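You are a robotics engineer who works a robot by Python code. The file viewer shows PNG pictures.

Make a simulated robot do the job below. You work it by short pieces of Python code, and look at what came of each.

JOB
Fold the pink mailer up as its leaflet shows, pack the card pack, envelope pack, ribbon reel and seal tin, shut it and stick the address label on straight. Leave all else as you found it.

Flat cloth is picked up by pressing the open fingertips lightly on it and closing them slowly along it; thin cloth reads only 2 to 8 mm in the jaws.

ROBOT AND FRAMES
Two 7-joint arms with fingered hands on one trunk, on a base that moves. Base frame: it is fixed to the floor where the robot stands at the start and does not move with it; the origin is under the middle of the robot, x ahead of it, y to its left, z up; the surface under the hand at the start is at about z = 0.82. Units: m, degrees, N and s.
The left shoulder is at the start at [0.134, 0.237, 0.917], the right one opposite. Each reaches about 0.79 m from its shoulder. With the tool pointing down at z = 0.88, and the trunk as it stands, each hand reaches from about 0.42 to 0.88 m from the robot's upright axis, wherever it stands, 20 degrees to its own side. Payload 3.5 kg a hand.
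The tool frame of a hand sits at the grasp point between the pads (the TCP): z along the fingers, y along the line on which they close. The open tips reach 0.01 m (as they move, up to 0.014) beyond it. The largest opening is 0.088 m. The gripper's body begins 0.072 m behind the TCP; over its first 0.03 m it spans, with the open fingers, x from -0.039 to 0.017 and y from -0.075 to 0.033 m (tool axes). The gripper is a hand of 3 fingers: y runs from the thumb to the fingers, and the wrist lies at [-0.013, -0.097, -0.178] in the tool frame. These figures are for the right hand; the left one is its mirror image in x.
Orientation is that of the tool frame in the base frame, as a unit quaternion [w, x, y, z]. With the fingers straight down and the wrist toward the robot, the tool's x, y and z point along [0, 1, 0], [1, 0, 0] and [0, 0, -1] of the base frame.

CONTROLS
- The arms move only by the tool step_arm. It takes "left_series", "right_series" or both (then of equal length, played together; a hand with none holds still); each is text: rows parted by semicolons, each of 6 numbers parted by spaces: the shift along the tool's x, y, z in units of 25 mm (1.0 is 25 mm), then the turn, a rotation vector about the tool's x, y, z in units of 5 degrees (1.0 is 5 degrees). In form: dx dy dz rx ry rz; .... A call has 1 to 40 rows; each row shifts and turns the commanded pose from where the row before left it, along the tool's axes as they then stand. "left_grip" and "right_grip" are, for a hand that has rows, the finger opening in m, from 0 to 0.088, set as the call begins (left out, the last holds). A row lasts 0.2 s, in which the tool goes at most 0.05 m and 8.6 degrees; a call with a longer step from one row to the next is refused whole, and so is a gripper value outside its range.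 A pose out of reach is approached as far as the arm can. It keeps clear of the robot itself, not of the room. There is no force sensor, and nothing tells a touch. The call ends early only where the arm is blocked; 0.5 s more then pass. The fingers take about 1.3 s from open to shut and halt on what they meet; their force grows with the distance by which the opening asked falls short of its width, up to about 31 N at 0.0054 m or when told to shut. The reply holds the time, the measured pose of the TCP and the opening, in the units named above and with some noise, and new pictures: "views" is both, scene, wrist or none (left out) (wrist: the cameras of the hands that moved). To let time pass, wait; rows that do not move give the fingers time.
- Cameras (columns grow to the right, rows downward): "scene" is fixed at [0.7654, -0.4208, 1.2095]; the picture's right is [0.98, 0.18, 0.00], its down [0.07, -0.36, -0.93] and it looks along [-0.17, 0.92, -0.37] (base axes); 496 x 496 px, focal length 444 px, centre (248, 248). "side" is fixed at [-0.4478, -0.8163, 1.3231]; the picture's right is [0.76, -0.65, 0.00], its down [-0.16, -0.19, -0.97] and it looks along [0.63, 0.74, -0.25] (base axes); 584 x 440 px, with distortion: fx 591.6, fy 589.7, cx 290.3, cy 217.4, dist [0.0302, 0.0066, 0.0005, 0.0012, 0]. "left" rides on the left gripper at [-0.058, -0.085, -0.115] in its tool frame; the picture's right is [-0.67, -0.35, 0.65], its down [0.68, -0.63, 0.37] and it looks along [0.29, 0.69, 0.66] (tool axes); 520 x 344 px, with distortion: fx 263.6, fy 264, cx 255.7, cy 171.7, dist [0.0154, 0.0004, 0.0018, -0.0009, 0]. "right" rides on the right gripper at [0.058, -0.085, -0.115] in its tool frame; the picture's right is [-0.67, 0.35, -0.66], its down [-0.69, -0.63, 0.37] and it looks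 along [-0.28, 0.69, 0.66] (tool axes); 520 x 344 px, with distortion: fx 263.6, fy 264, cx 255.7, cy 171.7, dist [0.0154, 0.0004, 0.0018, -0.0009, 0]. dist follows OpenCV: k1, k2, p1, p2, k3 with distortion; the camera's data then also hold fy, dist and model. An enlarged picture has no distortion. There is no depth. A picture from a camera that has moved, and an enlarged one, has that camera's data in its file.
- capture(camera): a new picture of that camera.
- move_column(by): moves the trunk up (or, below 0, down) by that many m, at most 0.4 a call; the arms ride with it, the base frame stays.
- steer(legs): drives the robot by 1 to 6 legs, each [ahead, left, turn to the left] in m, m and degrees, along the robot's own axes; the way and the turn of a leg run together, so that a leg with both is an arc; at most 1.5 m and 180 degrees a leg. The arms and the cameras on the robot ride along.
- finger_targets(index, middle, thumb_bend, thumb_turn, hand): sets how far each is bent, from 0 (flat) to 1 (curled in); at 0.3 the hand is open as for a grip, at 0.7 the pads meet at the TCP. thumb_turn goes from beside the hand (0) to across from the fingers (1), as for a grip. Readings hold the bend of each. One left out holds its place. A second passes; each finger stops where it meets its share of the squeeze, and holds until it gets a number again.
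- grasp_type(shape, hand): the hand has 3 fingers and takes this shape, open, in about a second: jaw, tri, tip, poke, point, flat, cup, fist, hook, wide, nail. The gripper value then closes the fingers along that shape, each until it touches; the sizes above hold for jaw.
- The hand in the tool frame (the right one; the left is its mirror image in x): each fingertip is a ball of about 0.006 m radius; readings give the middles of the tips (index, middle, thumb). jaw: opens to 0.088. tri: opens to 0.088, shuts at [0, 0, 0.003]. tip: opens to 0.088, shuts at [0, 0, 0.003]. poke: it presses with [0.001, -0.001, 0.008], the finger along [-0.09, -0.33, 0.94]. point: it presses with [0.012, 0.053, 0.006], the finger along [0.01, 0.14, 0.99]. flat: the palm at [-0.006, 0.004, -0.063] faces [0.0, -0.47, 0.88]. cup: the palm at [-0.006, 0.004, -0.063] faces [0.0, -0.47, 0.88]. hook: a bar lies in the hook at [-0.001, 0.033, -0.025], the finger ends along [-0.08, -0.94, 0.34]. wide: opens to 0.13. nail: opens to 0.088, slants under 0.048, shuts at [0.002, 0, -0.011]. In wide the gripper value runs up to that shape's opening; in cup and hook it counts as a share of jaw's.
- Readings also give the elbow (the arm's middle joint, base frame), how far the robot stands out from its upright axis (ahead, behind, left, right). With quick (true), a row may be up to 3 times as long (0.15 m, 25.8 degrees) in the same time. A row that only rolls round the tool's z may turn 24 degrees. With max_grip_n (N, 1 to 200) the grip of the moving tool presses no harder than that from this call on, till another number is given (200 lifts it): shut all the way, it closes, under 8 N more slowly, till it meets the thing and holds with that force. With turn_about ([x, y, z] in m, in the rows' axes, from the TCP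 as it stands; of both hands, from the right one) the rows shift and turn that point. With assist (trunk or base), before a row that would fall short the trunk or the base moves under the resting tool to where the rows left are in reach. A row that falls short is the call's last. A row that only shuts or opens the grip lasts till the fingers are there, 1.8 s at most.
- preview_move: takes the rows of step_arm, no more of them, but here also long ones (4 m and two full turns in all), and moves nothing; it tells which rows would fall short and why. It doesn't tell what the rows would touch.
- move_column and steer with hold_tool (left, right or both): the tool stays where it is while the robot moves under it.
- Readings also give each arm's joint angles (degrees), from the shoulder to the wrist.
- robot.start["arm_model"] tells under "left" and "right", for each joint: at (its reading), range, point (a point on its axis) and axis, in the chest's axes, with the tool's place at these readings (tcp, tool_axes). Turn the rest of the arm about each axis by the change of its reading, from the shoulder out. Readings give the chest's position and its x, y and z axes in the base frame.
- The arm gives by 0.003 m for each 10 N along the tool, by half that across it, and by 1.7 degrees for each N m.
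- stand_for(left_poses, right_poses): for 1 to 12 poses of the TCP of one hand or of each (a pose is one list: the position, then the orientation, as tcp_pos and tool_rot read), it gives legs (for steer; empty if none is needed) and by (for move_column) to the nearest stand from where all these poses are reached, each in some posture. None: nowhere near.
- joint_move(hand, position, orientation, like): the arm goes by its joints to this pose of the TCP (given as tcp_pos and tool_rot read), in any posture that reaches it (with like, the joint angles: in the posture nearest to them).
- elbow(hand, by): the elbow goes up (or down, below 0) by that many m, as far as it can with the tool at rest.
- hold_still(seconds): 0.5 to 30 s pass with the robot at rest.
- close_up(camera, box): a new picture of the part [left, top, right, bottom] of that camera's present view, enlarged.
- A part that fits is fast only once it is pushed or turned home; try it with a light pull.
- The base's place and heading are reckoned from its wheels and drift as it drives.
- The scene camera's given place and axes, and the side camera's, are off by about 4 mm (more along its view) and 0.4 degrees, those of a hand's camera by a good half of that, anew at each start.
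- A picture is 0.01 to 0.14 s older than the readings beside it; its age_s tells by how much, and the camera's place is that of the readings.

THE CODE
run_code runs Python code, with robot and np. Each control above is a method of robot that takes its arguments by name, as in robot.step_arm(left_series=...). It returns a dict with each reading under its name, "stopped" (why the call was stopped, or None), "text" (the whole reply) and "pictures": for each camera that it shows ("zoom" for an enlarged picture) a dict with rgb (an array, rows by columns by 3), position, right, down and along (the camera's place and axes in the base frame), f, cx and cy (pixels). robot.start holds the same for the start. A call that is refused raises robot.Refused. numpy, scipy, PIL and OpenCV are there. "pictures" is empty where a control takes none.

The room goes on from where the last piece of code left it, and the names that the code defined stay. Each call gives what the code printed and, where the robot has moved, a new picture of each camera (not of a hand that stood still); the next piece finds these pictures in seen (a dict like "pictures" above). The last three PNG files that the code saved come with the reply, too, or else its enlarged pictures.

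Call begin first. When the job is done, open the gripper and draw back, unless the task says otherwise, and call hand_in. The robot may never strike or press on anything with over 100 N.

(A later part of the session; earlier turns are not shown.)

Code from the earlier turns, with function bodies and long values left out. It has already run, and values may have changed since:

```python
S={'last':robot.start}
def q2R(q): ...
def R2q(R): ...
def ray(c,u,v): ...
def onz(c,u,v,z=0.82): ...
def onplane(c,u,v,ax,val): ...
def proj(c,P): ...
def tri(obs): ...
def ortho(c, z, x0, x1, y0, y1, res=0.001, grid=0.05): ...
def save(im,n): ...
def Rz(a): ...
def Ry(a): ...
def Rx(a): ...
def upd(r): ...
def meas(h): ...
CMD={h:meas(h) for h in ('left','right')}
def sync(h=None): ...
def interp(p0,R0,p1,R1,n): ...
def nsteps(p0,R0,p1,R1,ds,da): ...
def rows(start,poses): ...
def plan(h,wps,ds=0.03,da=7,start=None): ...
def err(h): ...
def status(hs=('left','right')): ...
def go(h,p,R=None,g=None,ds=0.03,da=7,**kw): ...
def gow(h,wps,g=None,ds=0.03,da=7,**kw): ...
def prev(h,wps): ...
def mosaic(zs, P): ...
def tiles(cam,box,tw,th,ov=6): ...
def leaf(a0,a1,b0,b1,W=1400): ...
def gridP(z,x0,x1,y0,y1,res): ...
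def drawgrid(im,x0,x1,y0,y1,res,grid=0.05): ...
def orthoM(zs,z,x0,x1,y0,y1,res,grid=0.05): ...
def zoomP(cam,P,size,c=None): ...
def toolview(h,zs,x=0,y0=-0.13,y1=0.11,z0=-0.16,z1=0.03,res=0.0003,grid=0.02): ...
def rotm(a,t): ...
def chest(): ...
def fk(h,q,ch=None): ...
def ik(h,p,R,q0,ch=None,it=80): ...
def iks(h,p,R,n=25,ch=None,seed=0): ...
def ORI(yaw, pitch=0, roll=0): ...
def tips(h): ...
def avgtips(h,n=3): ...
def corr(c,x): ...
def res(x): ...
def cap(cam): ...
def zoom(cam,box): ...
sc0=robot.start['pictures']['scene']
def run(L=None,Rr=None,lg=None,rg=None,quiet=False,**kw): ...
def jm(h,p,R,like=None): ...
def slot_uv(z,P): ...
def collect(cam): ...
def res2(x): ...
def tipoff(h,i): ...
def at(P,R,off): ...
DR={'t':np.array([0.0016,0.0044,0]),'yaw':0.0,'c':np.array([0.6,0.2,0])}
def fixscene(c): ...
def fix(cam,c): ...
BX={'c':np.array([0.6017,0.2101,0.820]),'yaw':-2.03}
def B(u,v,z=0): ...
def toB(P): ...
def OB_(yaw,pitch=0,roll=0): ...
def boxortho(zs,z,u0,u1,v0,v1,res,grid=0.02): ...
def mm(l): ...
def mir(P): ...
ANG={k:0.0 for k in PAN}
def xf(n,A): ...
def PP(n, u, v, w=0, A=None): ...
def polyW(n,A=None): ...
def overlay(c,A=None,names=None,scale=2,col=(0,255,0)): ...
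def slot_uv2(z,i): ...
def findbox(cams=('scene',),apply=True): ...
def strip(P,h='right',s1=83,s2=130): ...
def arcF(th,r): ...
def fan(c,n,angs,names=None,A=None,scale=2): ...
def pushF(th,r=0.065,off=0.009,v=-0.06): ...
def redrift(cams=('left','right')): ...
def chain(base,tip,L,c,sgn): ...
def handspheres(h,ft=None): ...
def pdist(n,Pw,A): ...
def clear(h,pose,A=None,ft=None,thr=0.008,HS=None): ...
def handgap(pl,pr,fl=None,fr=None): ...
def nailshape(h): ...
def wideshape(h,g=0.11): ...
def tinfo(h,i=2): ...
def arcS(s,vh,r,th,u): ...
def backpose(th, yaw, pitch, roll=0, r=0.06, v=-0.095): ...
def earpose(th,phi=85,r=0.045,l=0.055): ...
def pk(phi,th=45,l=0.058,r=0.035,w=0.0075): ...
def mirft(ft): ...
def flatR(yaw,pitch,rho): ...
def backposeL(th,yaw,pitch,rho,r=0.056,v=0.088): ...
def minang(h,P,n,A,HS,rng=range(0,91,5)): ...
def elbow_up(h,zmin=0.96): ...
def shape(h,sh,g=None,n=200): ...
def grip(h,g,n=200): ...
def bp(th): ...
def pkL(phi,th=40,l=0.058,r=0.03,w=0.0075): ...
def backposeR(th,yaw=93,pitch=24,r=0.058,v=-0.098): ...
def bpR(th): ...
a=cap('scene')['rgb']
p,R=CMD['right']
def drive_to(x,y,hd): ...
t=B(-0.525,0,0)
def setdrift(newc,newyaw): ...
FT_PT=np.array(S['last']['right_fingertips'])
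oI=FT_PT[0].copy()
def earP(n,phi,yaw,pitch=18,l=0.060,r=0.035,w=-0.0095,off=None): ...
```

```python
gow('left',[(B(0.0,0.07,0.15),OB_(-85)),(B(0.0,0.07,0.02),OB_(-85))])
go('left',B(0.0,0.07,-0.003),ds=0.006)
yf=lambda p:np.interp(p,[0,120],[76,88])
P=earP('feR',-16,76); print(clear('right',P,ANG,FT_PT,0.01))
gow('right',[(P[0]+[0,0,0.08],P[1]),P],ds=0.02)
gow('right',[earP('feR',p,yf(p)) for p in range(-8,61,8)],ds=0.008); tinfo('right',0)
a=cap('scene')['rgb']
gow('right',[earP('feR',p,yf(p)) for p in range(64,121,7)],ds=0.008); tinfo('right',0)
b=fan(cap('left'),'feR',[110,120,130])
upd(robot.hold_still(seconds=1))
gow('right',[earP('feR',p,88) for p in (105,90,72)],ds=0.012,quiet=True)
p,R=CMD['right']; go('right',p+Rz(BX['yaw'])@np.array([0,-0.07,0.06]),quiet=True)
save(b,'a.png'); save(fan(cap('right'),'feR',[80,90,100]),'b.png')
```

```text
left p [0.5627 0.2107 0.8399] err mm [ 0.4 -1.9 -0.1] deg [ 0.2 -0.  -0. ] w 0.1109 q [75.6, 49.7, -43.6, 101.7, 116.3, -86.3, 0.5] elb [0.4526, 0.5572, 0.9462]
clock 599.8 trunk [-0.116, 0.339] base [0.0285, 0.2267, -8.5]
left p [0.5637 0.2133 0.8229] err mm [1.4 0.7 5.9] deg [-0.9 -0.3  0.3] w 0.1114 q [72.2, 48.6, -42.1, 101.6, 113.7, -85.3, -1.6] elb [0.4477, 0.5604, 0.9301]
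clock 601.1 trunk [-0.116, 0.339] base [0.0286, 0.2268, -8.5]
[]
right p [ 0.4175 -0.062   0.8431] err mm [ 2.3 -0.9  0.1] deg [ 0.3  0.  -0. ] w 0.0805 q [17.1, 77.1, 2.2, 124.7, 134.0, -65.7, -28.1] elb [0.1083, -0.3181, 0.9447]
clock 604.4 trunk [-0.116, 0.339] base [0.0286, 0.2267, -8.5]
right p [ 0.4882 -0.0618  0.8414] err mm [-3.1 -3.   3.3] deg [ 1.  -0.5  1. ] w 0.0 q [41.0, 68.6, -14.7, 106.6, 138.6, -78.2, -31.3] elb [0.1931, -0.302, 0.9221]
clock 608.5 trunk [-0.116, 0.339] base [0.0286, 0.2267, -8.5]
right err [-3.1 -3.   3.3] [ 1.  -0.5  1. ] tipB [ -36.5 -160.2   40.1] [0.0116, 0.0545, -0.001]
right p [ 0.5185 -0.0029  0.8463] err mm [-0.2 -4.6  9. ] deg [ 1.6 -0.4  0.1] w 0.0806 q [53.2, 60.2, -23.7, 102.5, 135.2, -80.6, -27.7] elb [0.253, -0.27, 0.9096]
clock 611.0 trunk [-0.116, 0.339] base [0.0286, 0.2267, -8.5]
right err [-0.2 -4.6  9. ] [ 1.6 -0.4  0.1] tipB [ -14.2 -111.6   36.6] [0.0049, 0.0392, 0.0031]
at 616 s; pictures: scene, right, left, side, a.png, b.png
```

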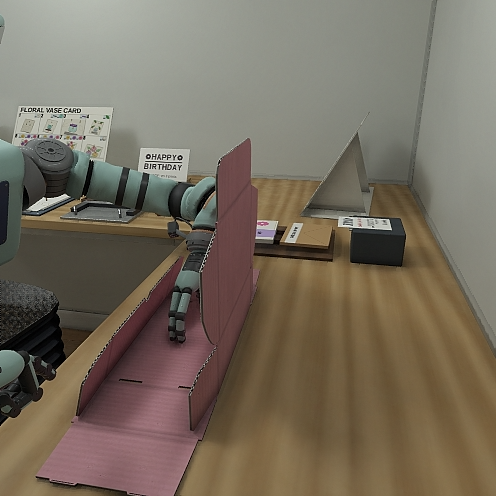

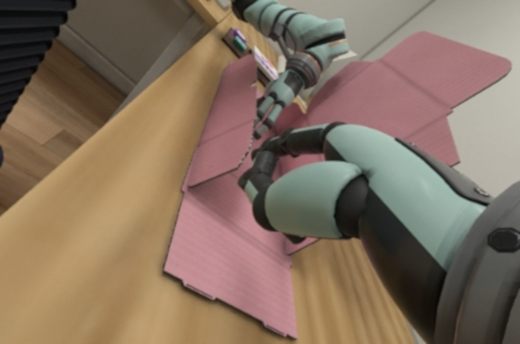

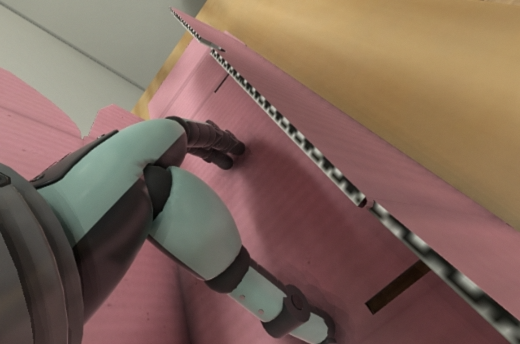

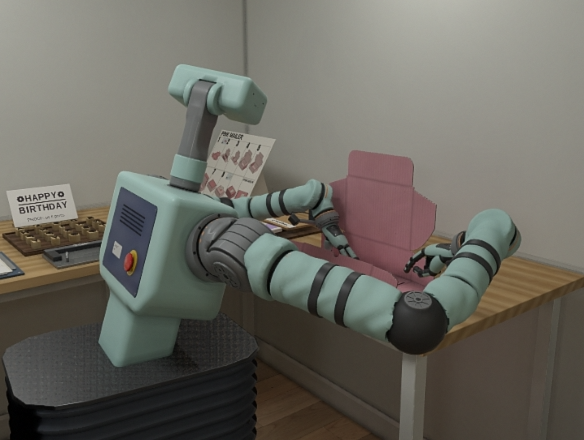

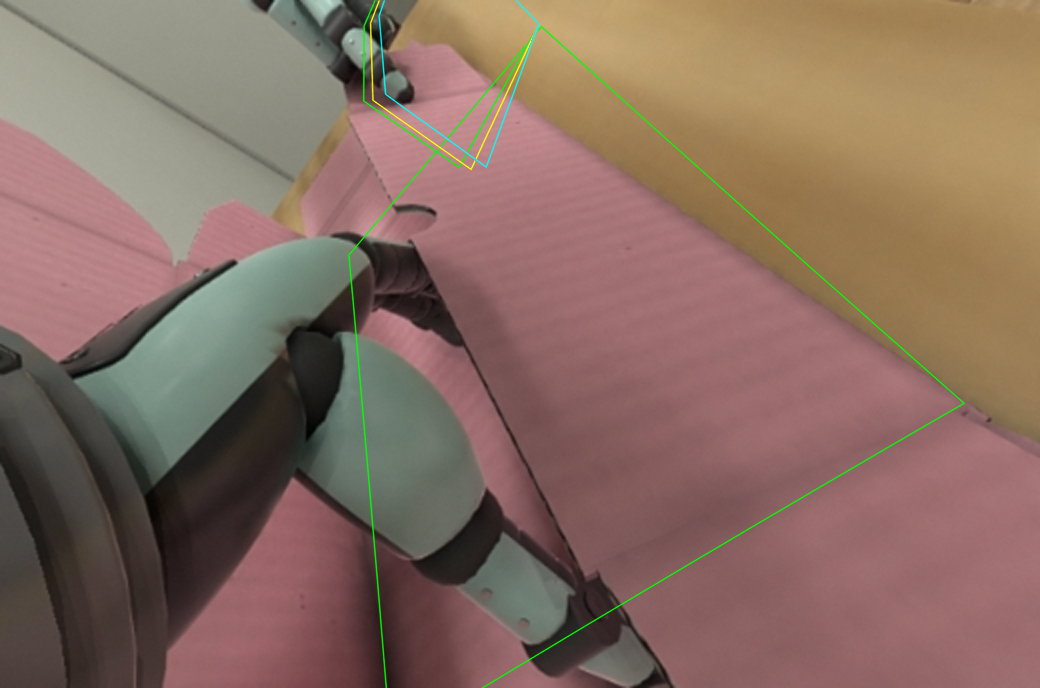

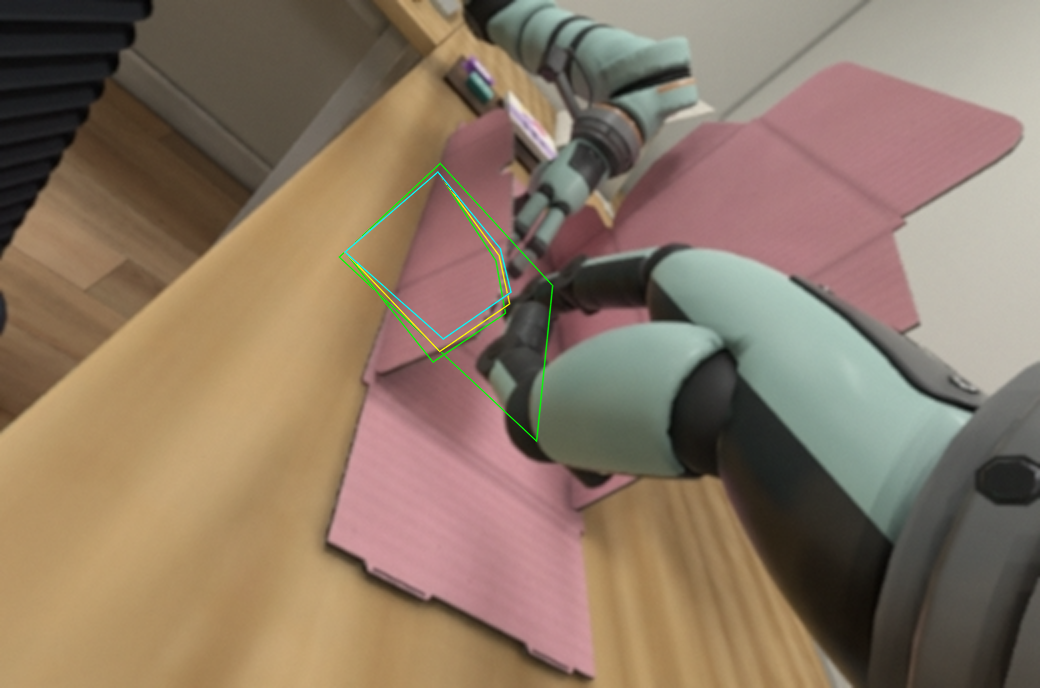

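```python
go('left',CMD['left'][0]+[0,0,0.04],ds=0.008,quiet=True)
go('left',CMD['left'][0]+[0,0.03,0.09],ds=0.02,quiet=True)
run(plan('left',[(B(-0.01,0.22,0.18),OB_(-72))]),plan('right',[(B(-0.01,-0.26,0.17),OB_(72))]))
shape('right','jaw',0.088)
save(np.hstack([ortho(cap('left'),0.824,0.4,0.75,-0.15,0.45),ortho(cap('right'),0.824,0.4,0.75,-0.15,0.45)]),'a.png')
```

```text
left p [0.5748 0.3627 0.9985] err mm [-0.5  0.3 -1.5] deg [ 0.1 -0.1 -0.1] w 0.1093 q [82.8, 78.0, -33.4, 102.8, 144.0, -97.8, 6.6] elb [0.3992, 0.6543, 1.0543]
right p [ 0.5024 -0.1128  0.989 ] err mm [ 0.1 -0.7 -1. ] deg [ 0.1 -0.1  0. ] w 0.0 q [74.0, 83.5, -27.3, 100.9, 147.8, -99.3, -0.5] elb [0.2268, -0.3052, 1.0462]
clock 620.9 trunk [-0.116, 0.339] base [0.0285, 0.2267, -8.5]
at 623 s; pictures: scene, right, left, side, a.png
```

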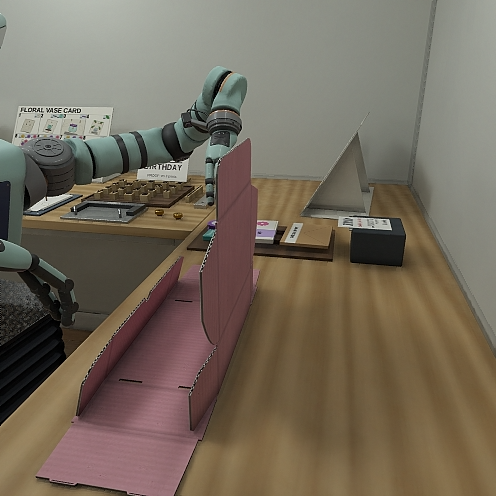

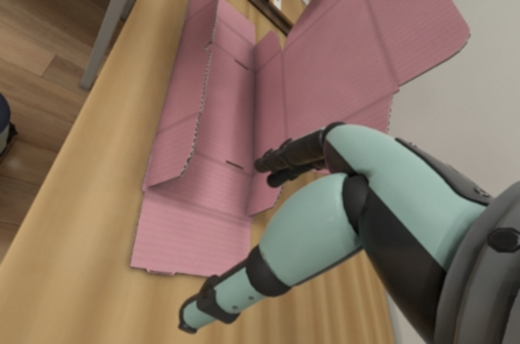

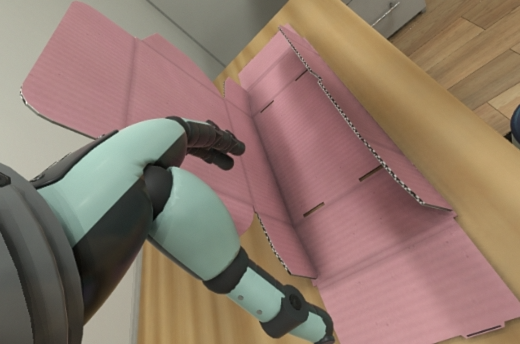

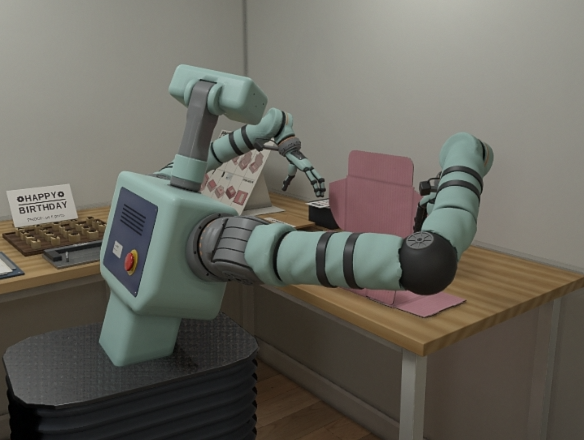

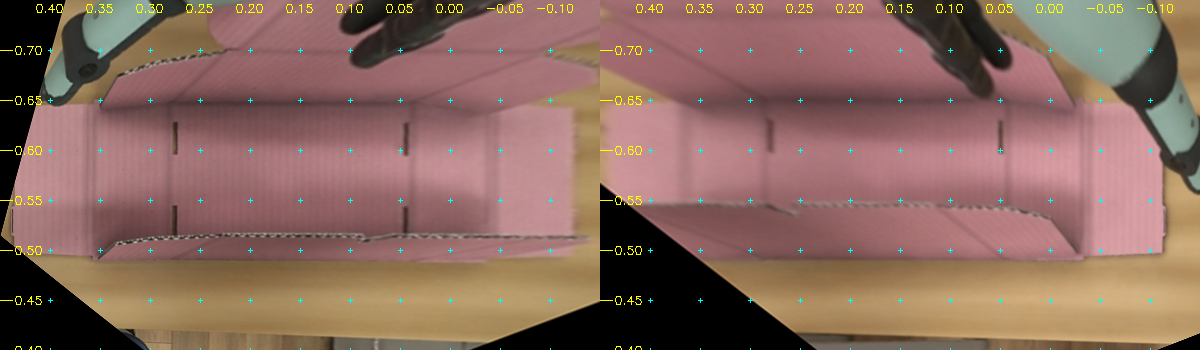

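```python
BX['c']=np.array([0.570,0.162,0.82]); BX['yaw']=0.0
findbox(('left','right','scene'))
save(fan(cap('scene'),'front',[100,110,120],['front','feR']),'a.png')
save(fan(cap('left'),'front',[100,110,120],['front','feL']),'b.png')
save(zoomP('scene',B(-0.07,-0.13,0.03),100)['rgb'],'c.png')
```

```text
left 0 [ 0.5 -0.6]; left 1 [ 1.7 -0.1]; left 2 [-0.4 -1.1]; right 0 [3.8 2.5]; right 2 [2.5 1.5]; scene 1 [ 1.5 -1.1]; scene 3 [ 1.3 -1.3]; 
box [0.5715 0.162 ] -0.05
at 633 s; pictures: a.png, b.png, c.png
```

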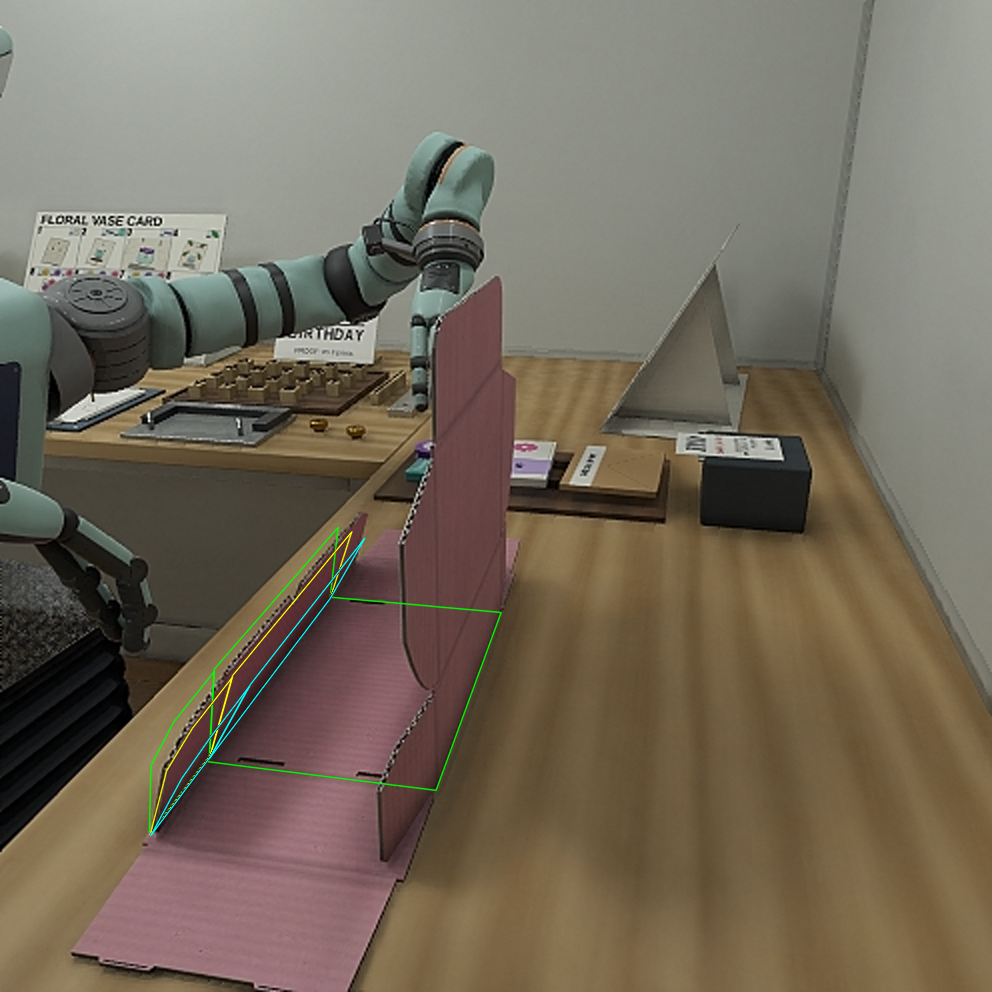

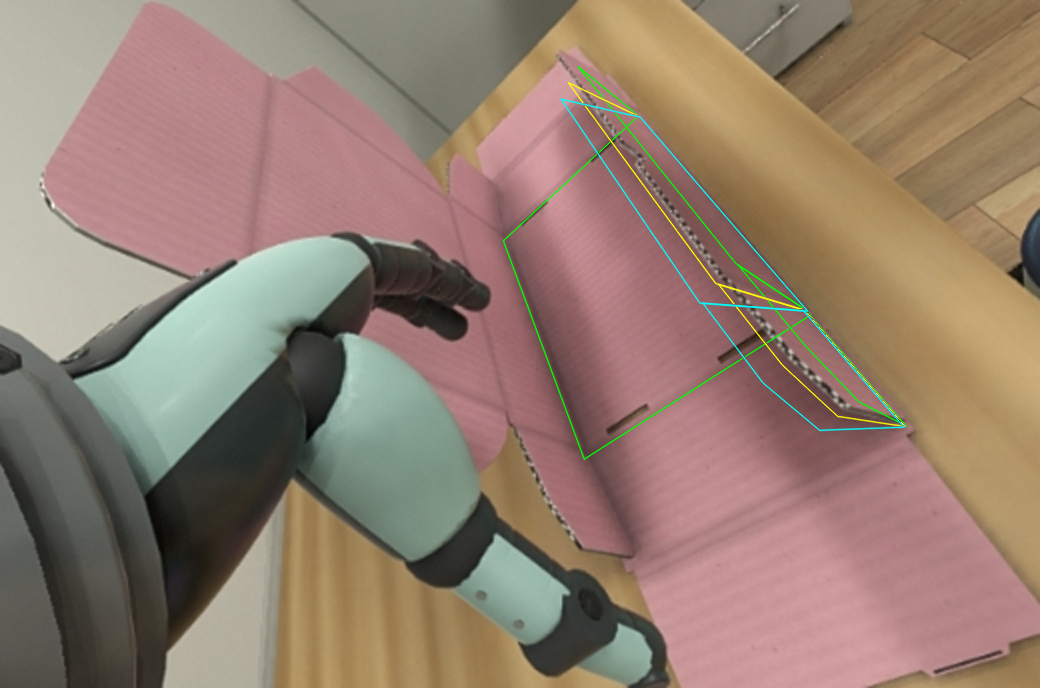

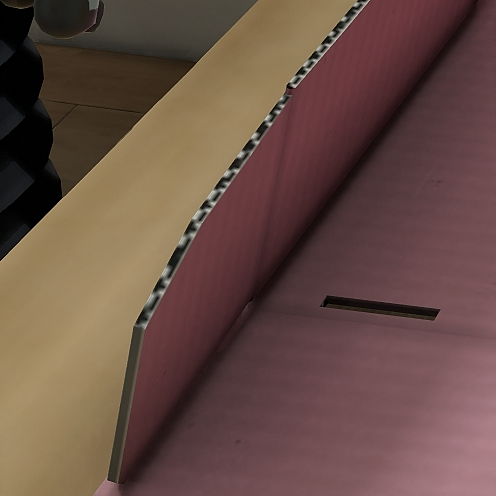

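```python
ANG.update(front=107,feR=0,feL=0,beR=9,beL=3,back=92)
run(plan('left',[(B(-0.06,0.30,0.2),OB_(-75))]),plan('right',[(B(-0.06,-0.30,0.2),OB_(65))]),quiet=True)
drive_to(0.030,0.162,0)
shape('left','jaw',0.088)
run(plan('left',[(B(0.01,0.20,0.18),OB_(-78))]),plan('right',[(B(0.01,-0.20,0.18),OB_(78))]))
upd(robot.hold_still(seconds=0.5))
b=findbox(('left','right'),apply=False); setdrift(*b)
findbox(('scene',),apply=False)
```

```text
None  [0.0307, 0.1606, 0.1]
left p [0.5842 0.363  0.9986] err mm [ 2.5  1.  -1.4] deg [0.2 0.1 0.1] w 0.0809 q [86.7, 69.3, -34.8, 92.6, 144.9, -105.2, 3.1] elb [0.3697, 0.6098, 1.0435]
right p [ 0.5818 -0.0391  0.9999] err mm [ 0.4 -1.1 -0.1] deg [-0.2 -0.1 -0.4] w 0.0815 q [86.2, 69.7, -34.4, 93.4, 144.6, -104.7, 3.3] elb [0.368, -0.2874, 1.0424]
clock 644.5 trunk [-0.115, 0.339] base [0.0307, 0.1607, 0.1]
left 0 [-0.1 -1.7]; left 1 [ 0.5 -1.3]; left 2 [-0.5 -2. ]; right 0 [1.9 0.3]; right 2 [1.  0.3]; right 3 [1.5 0.3]; 
box [0.5723 0.1613] -0.09
{'t': array([0.0021, 0.0047, 0.    ]), 'yaw': np.float64(0.23657346740703955), 'c': array([0.6, 0.2, 0. ])}
scene 1 [-0.1 -1. ]; scene 3 [-0.1 -1.3]; 
box [0.5722 0.1601] -0.08
at 651 s; pictures: scene, right, left, side, 938_zoom.png, 939_zoom.png, 940_zoom.png
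```

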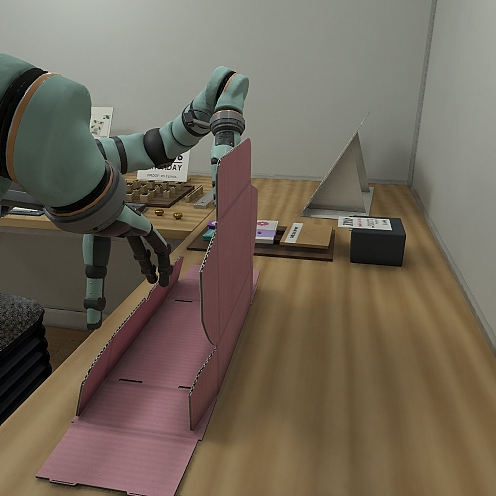

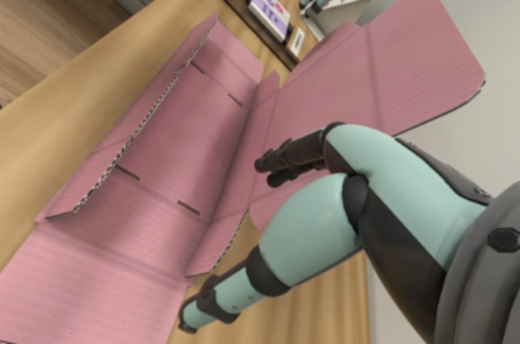

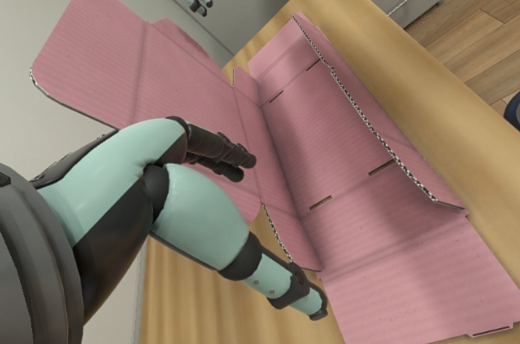

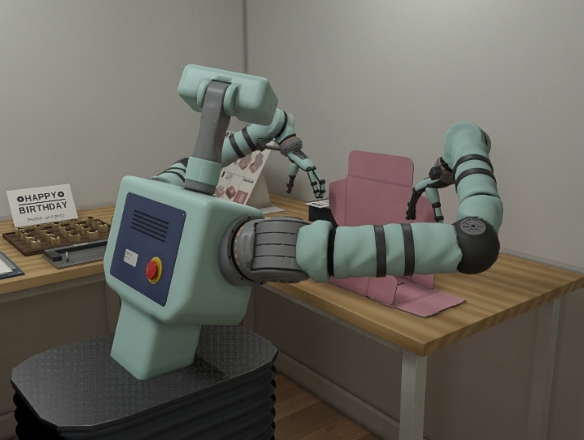

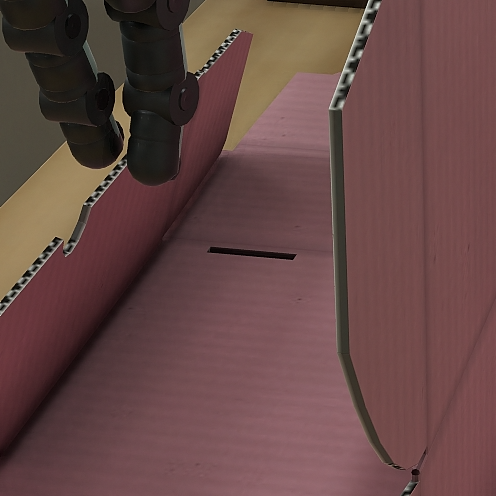

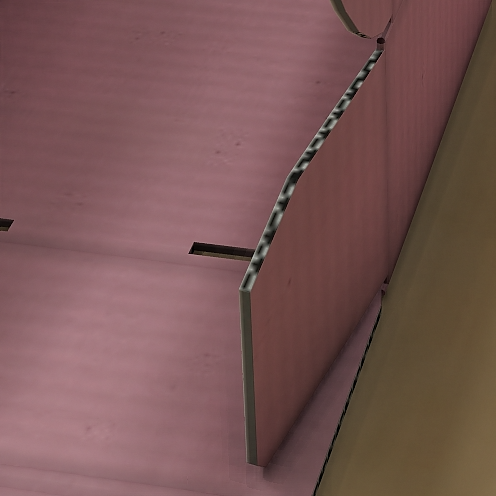

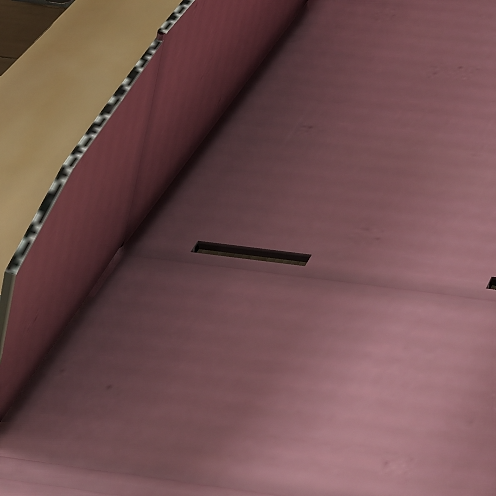

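```python
shape('right','point')
go('right',B(-0.06,-0.30,0.16),OB_(76,10),quiet=True)
def wallP(th,v,r=0.055,yaw=0):
    P=PP('front',-(0.080+r),v,-0.0014,dict(ANG,front=th)); return at(P,OB_(yaw,0),np.array([0,-0.001,0.003]))
P=wallP(107,-0.04,yaw=-5)
print(clear('left',P,ANG,[[-0.005,0.03,0.003],[0.009,0.03,0.003],[0,-0.03,0.003]]))
gow('left',[(B(-0.06,0.15,0.18),OB_(-40)),(P[0]+[0,0,0.08],P[1])],g=0.05)
gow('left',[P],ds=0.012)
grip('left',0.0,12); print(S['last']['left_fingertips'],toB(tips('left')))
W=[wallP(th,-0.04,yaw=-5) for th in (102,97,92,87,85)]
gow('left',[(w[0]+[0,0,-0.0025],w[1]) for w in W],ds=0.004); print(S['last']['left_fingertips'],toB(tips('left')))
save(fan(zoom('scene',[40,230,280,470]),'front',[80,90,100],['front','feR']),'a.png')
```

```text
[]
left p [0.51   0.1218 0.9561] err mm [ 2.   0.5 -2.9] deg [0.4 0.1 0.1] w 0.0491 q [121.7, 39.0, -74.6, 113.3, 108.3, -111.0, 132.4] elb [0.4382, 0.4302, 1.1435]
clock 661.3 trunk [-0.115, 0.339] base [0.0307, 0.1608, 0.1]
left p [0.5097 0.1211 0.8766] err mm [ 1.7 -0.2 -2.4] deg [ 0.3 -0.  -0. ] w 0.0491 q [113.6, 35.8, -80.4, 116.1, 95.5, -107.6, 136.3] elb [0.4519, 0.4247, 1.0984]
clock 663.1 trunk [-0.12, 0.335] base [0.0307, 0.1607, 0.1]
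[[-0.0099, 0.0004, 0.0029], [0.0093, 0.0018, 0.0022], [-0.0011, -0.0096, 0.0033]] [[-0.0635 -0.0515  0.0552]
 [-0.0604 -0.0324  0.0561]
 [-0.0727 -0.0418  0.0549]]
left p [0.4887 0.1204 0.8792] err mm [ 1.7 -0.9  1. ] deg [ 0.3 -0.   0.1] w 0.0002 q [114.5, 35.2, -80.7, 119.6, 97.2, -110.0, 141.4] elb [0.4495, 0.4189, 1.1012]
clock 668.0 trunk [-0.12, 0.335] base [0.0307, 0.1607, 0.1]
[[-0.0064, 0.0009, 0.0031], [0.0093, 0.0018, 0.0022], [-0.0011, -0.0087, 0.0031]] [[-0.0832 -0.0474  0.0561]
 [-0.0809 -0.0319  0.0571]
 [-0.0923 -0.0413  0.0561]]
at 668 s; pictures: scene, right, left, side, a.png
```

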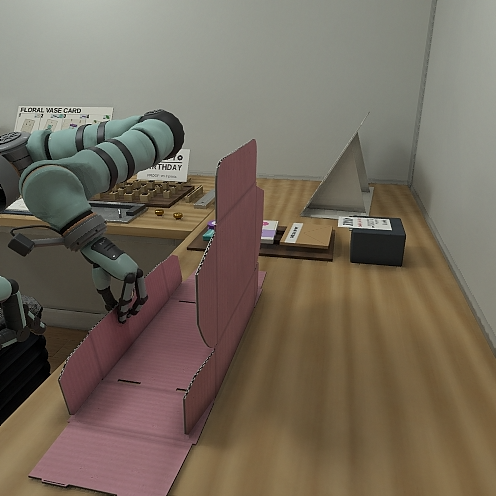

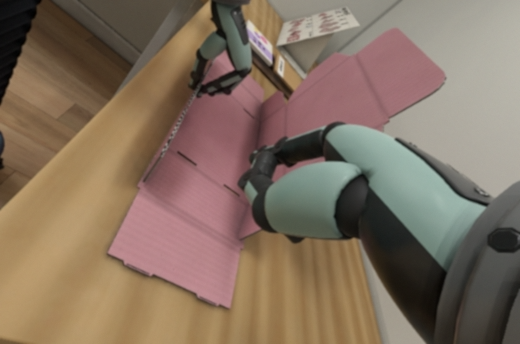

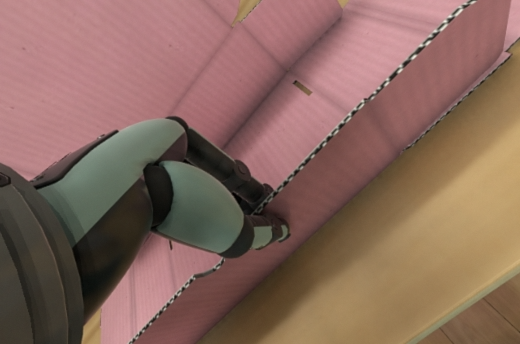

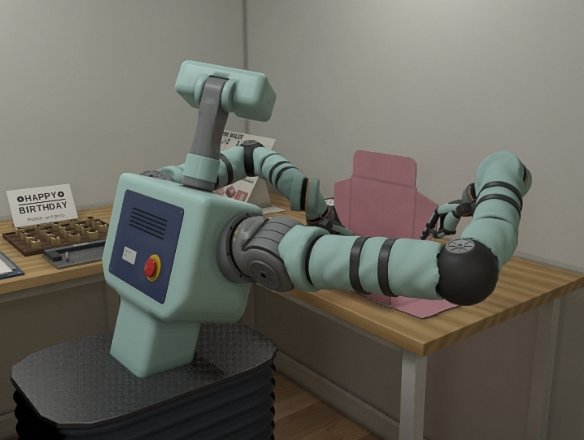

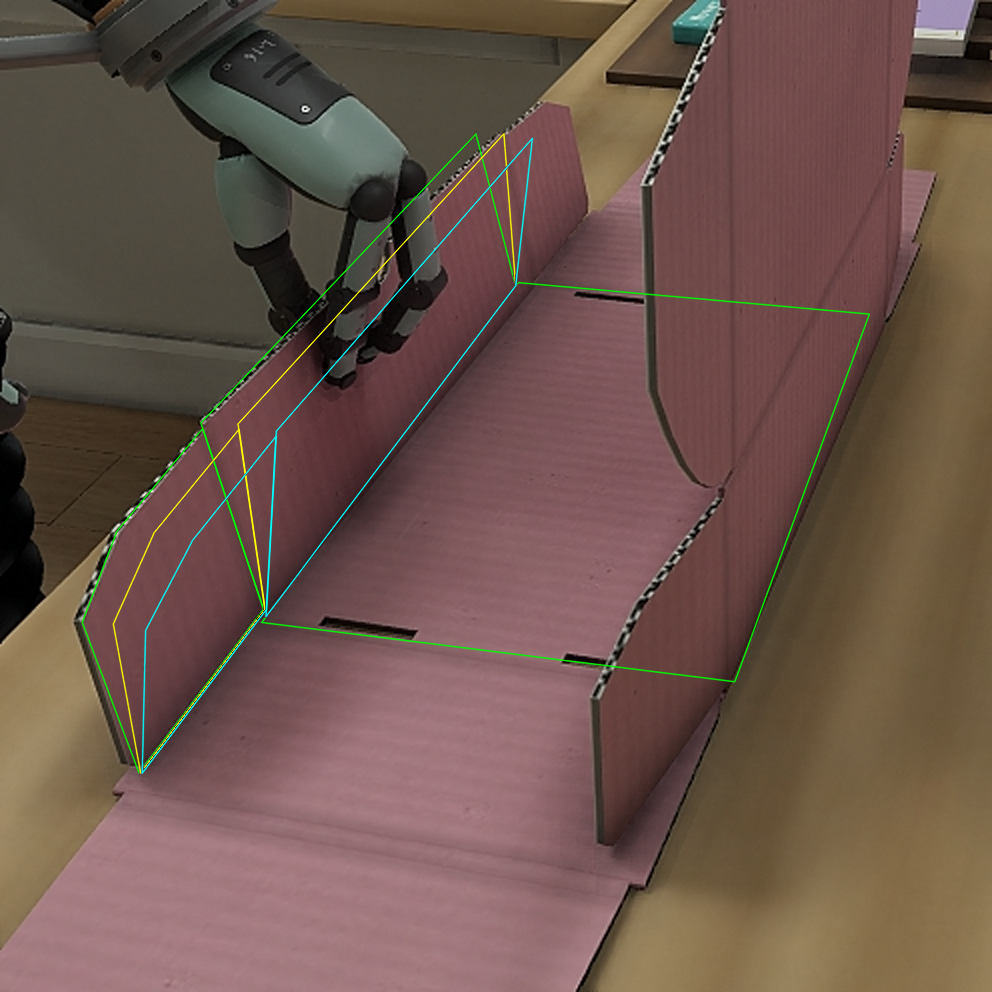

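```python
findbox(('scene','left','right'))
ANG['front']=83
def fe(p): return earP('feR',p,np.interp(p,[0,120],[76,88]),r=0.03)
P=fe(-18); print(clear('right',P,ANG,FT_PT,0.01),[handgap(CMD['left'],fe(p),None,FT_PT) for p in (0,60,118)])
gow('right',[(P[0]+[0,0,0.08],P[1]),P],ds=0.02)
gow('right',[fe(p) for p in range(-10,36,5)],ds=0.005); tinfo('right',0)
save(fan(cap('left'),'feR',[25,35,45]),'a.png')
```

```text
scene 1 [ 7.5 -3.3]; scene 3 [-1.6 -3.4]; left 2 [-2.6 -4.9]; right 2 [-3.3 -6.4]; right 3 [-4.6 -3. ]; 
box [0.5743 0.1567] -2.54
[] [(121, 'index2', 'index2'), (103, 'index1', 'index1'), (57, 'index1', 'index1')]
right p [ 0.4533 -0.0616  0.8318] err mm [ 0.4 -1.5 -0.9] deg [ 0.1 -0.1 -0. ] w 0.0 q [15.9, 78.4, -1.7, 126.3, 129.1, -58.6, -29.3] elb [0.1868, -0.3699, 0.9559]
clock 670.4 trunk [-0.12, 0.335] base [0.0307, 0.1607, 0.1]
right p [ 0.5114 -0.0652  0.8388] err mm [ 1.6 -2.2 -0.5] deg [ 0.1 -0.1 -0.2] w 0.0 q [33.3, 73.6, -12.4, 112.9, 134.5, -69.0, -30.8] elb [0.2359, -0.3521, 0.9427]
clock 674.9 trunk [-0.12, 0.335] base [0.0307, 0.1607, 0.1]
right err [ 1.6 -2.2 -0.5] [ 0.1 -0.1 -0.2] tipB [ -55.1 -172.7   35.1] [0.0117, 0.053, 0.0001]
at 675 s; pictures: scene, right, side, a.png
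```

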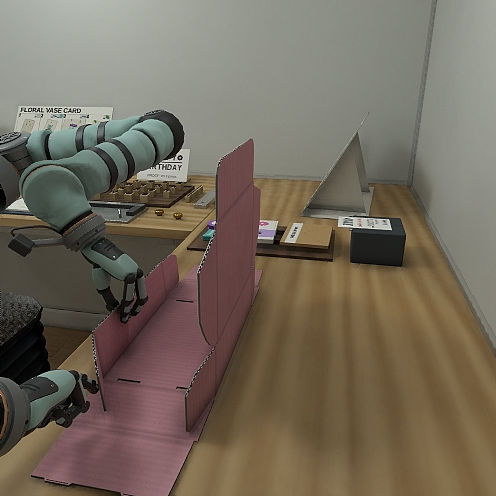

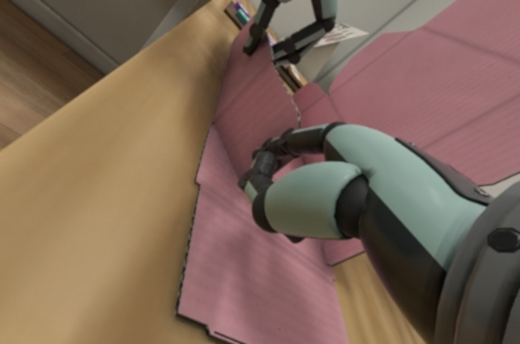

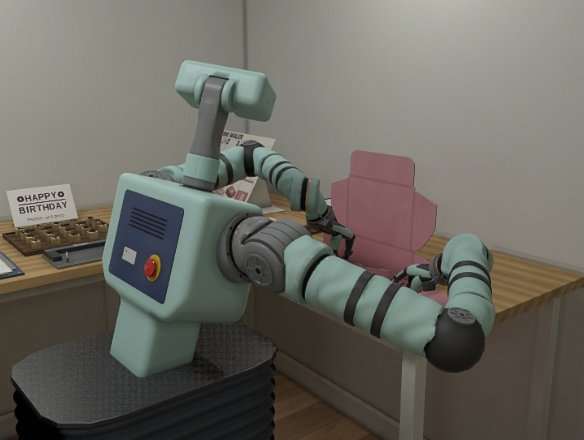

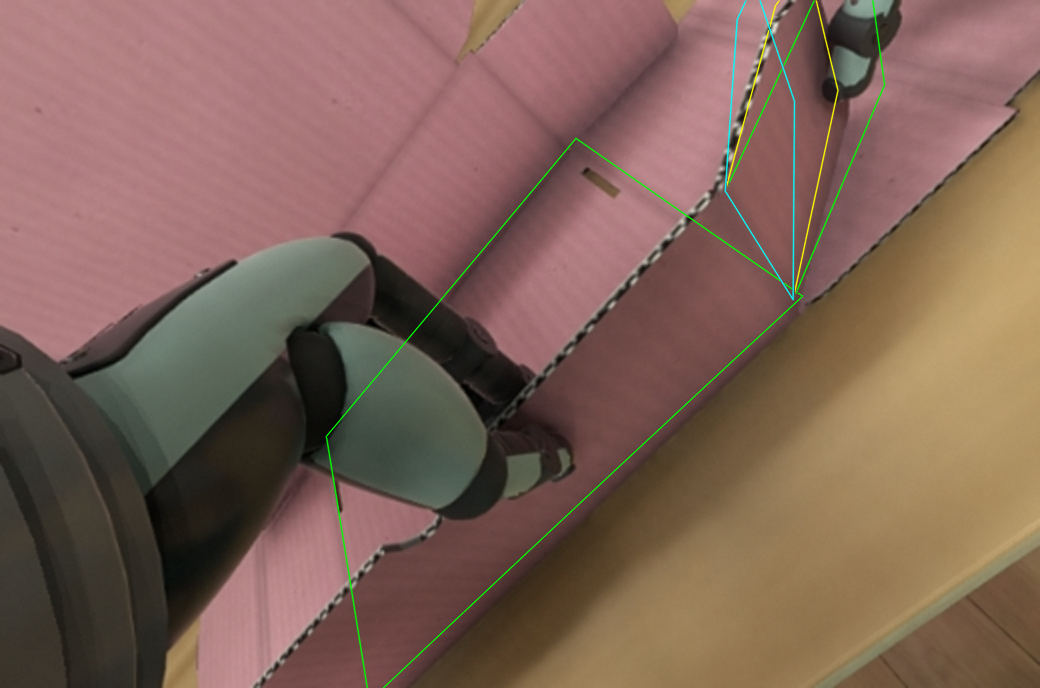

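```python
def guarded(h,wps,i=0,off=None,ds=0.006,chunk=2,lim=0.0055):
    off=tipoff(h,i) if off is None else off
    for k in range(0,len(wps),chunk):
        if not gow(h,wps[k:k+chunk],ds=ds,quiet=True): return False
        e=tips(h)[i]-(CMD[h][0]+CMD[h][1]@off)
        if np.linalg.norm(e)>lim:
            print('GUARD at',k+chunk,'of',len(wps),np.round(e*1000,1)); tinfo(h,i); return False
    tinfo(h,i); return True
ok=guarded('right',[fe(p) for p in range(42,123,8)],0,oI)
save(fan(cap('left'),'feR',[110,120,130]),'a.png')
if ok:
    upd(robot.hold_still(seconds=0.5))
    gow('right',[fe(p) for p in (105,90,72)],ds=0.012,quiet=True)
    p,R=CMD['right']; go('right',p+Rz(BX['yaw'])@np.array([0,-0.06,0.05]),quiet=True)
    save(fan(cap('left'),'feR',[80,90,100]),'b.png')
```

```text
right err [ 1.7 -1.1 -0.4] [ 0.3  0.1 -0.4] tipB [-26.2 -94.   38.8] [0.0119, 0.0523, 0.0002]
at 686 s; pictures: scene, right, side, a.png, b.png
```

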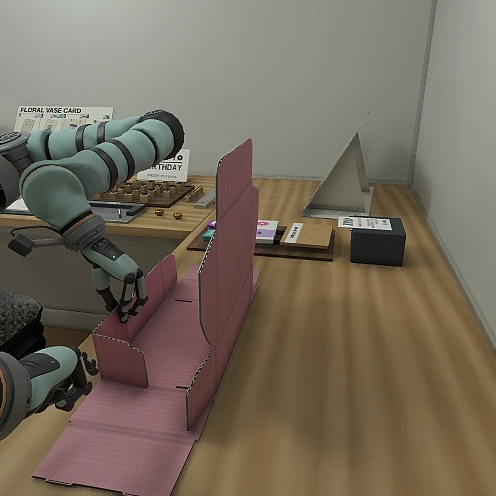

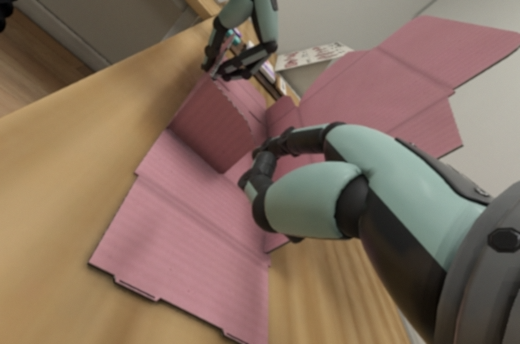

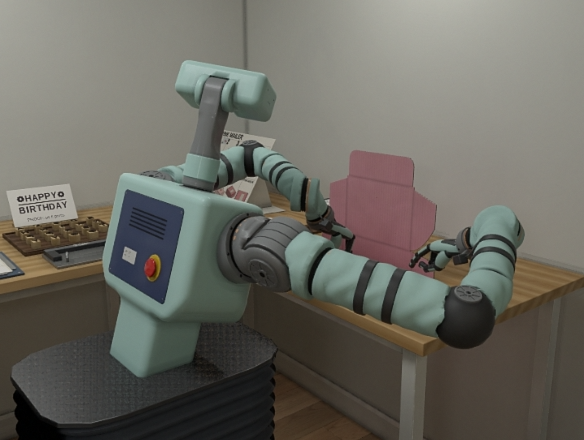

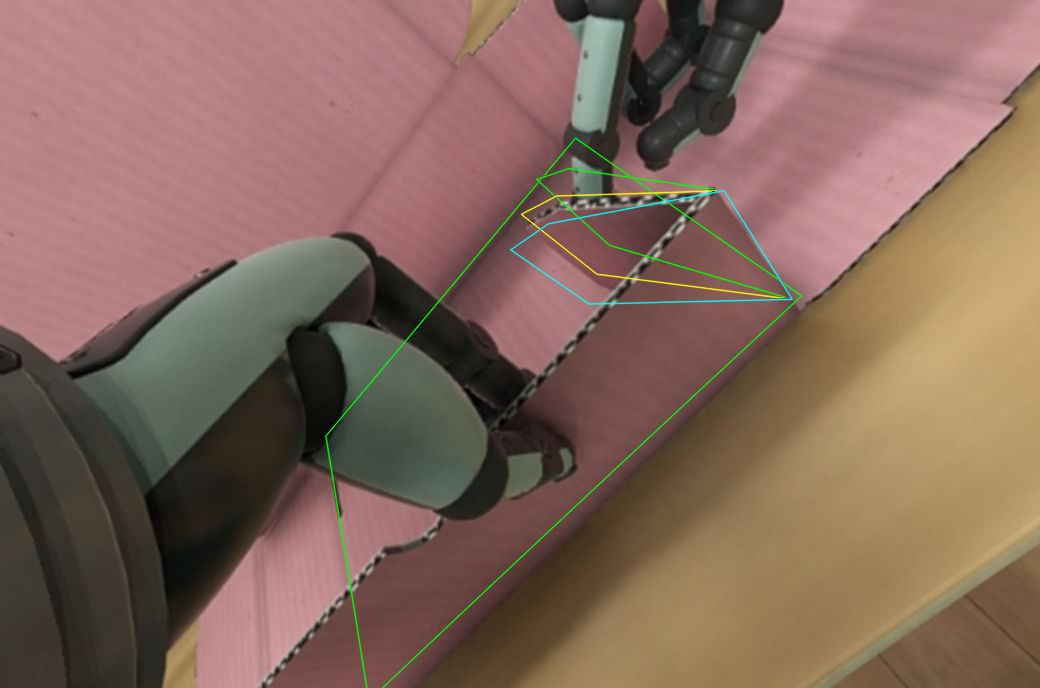

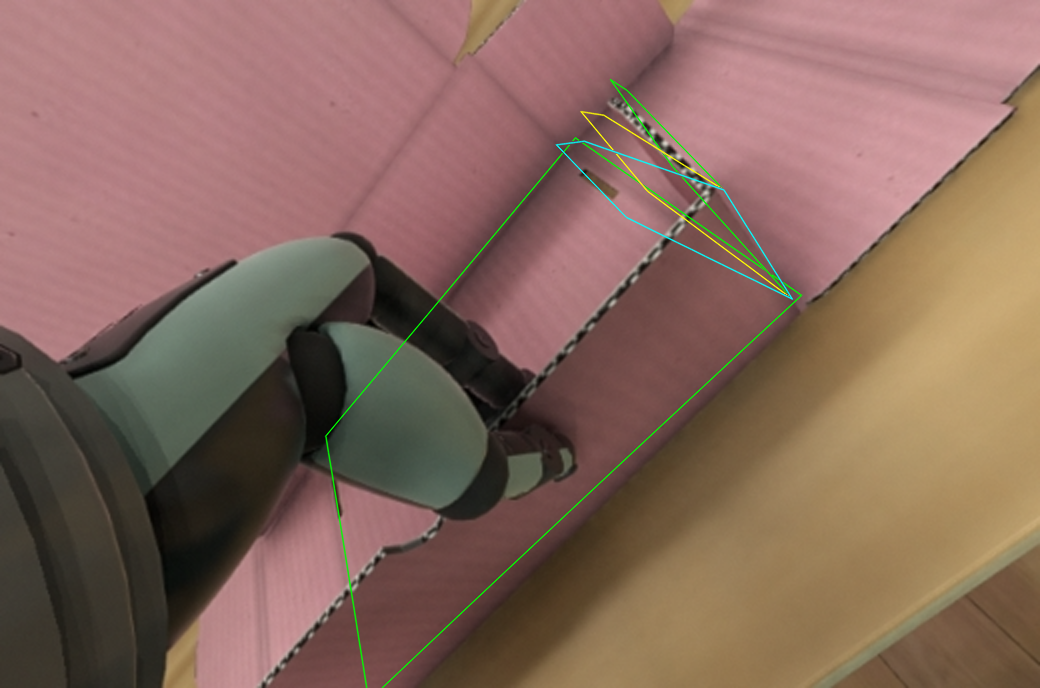

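```python
gow('right',[fe(72)],ds=0.015,quiet=True)
ok=guarded('right',[fe(p) for p in (85,100,112,122,128)],0,oI)
gow('right',[fe(p) for p in (105,90,72)],ds=0.012,quiet=True)
p,R=CMD['right']; go('right',p+Rz(BX['yaw'])@np.array([0,-0.09,0.03]),quiet=True)
ANG['feR']=88
findbox(('scene','left','right'))
def be(p): return earP('beR',p,np.interp(p,[0,60,128],[100,92,85]),pitch=12,r=np.interp(p,[0,90],[0.018,0.036]))
for p in (-14,10,40,80,128): print(p,clear('right',be(p),dict(ANG,beR=max(p,9)),FT_PT),handgap(CMD['left'],be(p),None,FT_PT))
P=be(-14); ev=Rz(BX['yaw'])@np.array([0,1.,0])
prev('right',[(P[0]-0.06*ev+[0,0,0.03],P[1]),P,be(40),be(128)])
gow('right',[(P[0]-0.06*ev+[0,0,0.03],P[1])]); gow('right',[P],ds=0.012)
ok=guarded('right',[be(p) for p in range(-4,45,6)],0,oI)
save(fan(cap('left'),'beR',[35,45,55]),'a.png')
```

```text
right err [ 1.4 -0.9 -1.7] [ 0.3 -0.1 -0.1] tipB [-29.8 -87.8  36.8] [0.0122, 0.0525, 0.0005]
scene 1 [-8.  1.]; left 2 [-1.4  5.5]; right 3 [-2.5  1.1]; 
box [0.5693 0.1598] -0.84
-14 [] (198, 'index0', 'index1')
10 ['beR-index2 0o'] (182, 'index0', 'index1')
40 ['beR-index2 0o'] (154, 'index0', 'index1')
80 ['beR-index2 0o'] (112, 'index0', 'index1')
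128 ['beR-index1 -0o'] (86, 'index0', 'index1')
right hand would fall short: row 1 (row 1: the arm is stretched; short by 0.005 m and 1.0 degrees; another posture of the arm reaches the last pose; with assist the robot looks for a place from which the rows are in reach)
right fingertips at the last pose, as now bent (base frame): [[0.595, 0.071, 0.858], [0.607, 0.002, 0.891], [0.588, 0.041, 0.873]]
right p [ 0.6861 -0.1248  0.8612] err mm [-2.5 -1.8  0.8] deg [ 0.4 -0.1 -0.5] w 0.0806 q [92.1, 41.6, -24.7, 14.1, 146.6, -138.3, -49.2] elb [0.4389, -0.1695, 1.0218]
clock 696.5 trunk [-0.12, 0.335] base [0.0307, 0.1608, 0.1]
right p [ 0.6844 -0.064   0.8314] err mm [-5.1 -1.   1. ] deg [ 0.3  0.1 -0.6] w 0.0806 q [81.6, 41.5, -26.9, 37.6, 143.9, -123.1, -45.0] elb [0.4275, -0.1835, 0.9714]
clock 698.9 trunk [-0.12, 0.335] base [0.0307, 0.1608, 0.1]
GUARD at 4 of 9 [-4.3 -0.9  3.7]
right err [-5.3 -1.4  2.2] [ 0.2  0.1 -0.5] tipB [  69.7 -178.4   27.3] [0.0111, 0.0528, -0.0018]
at 702 s; pictures: scene, right, side, a.png
```

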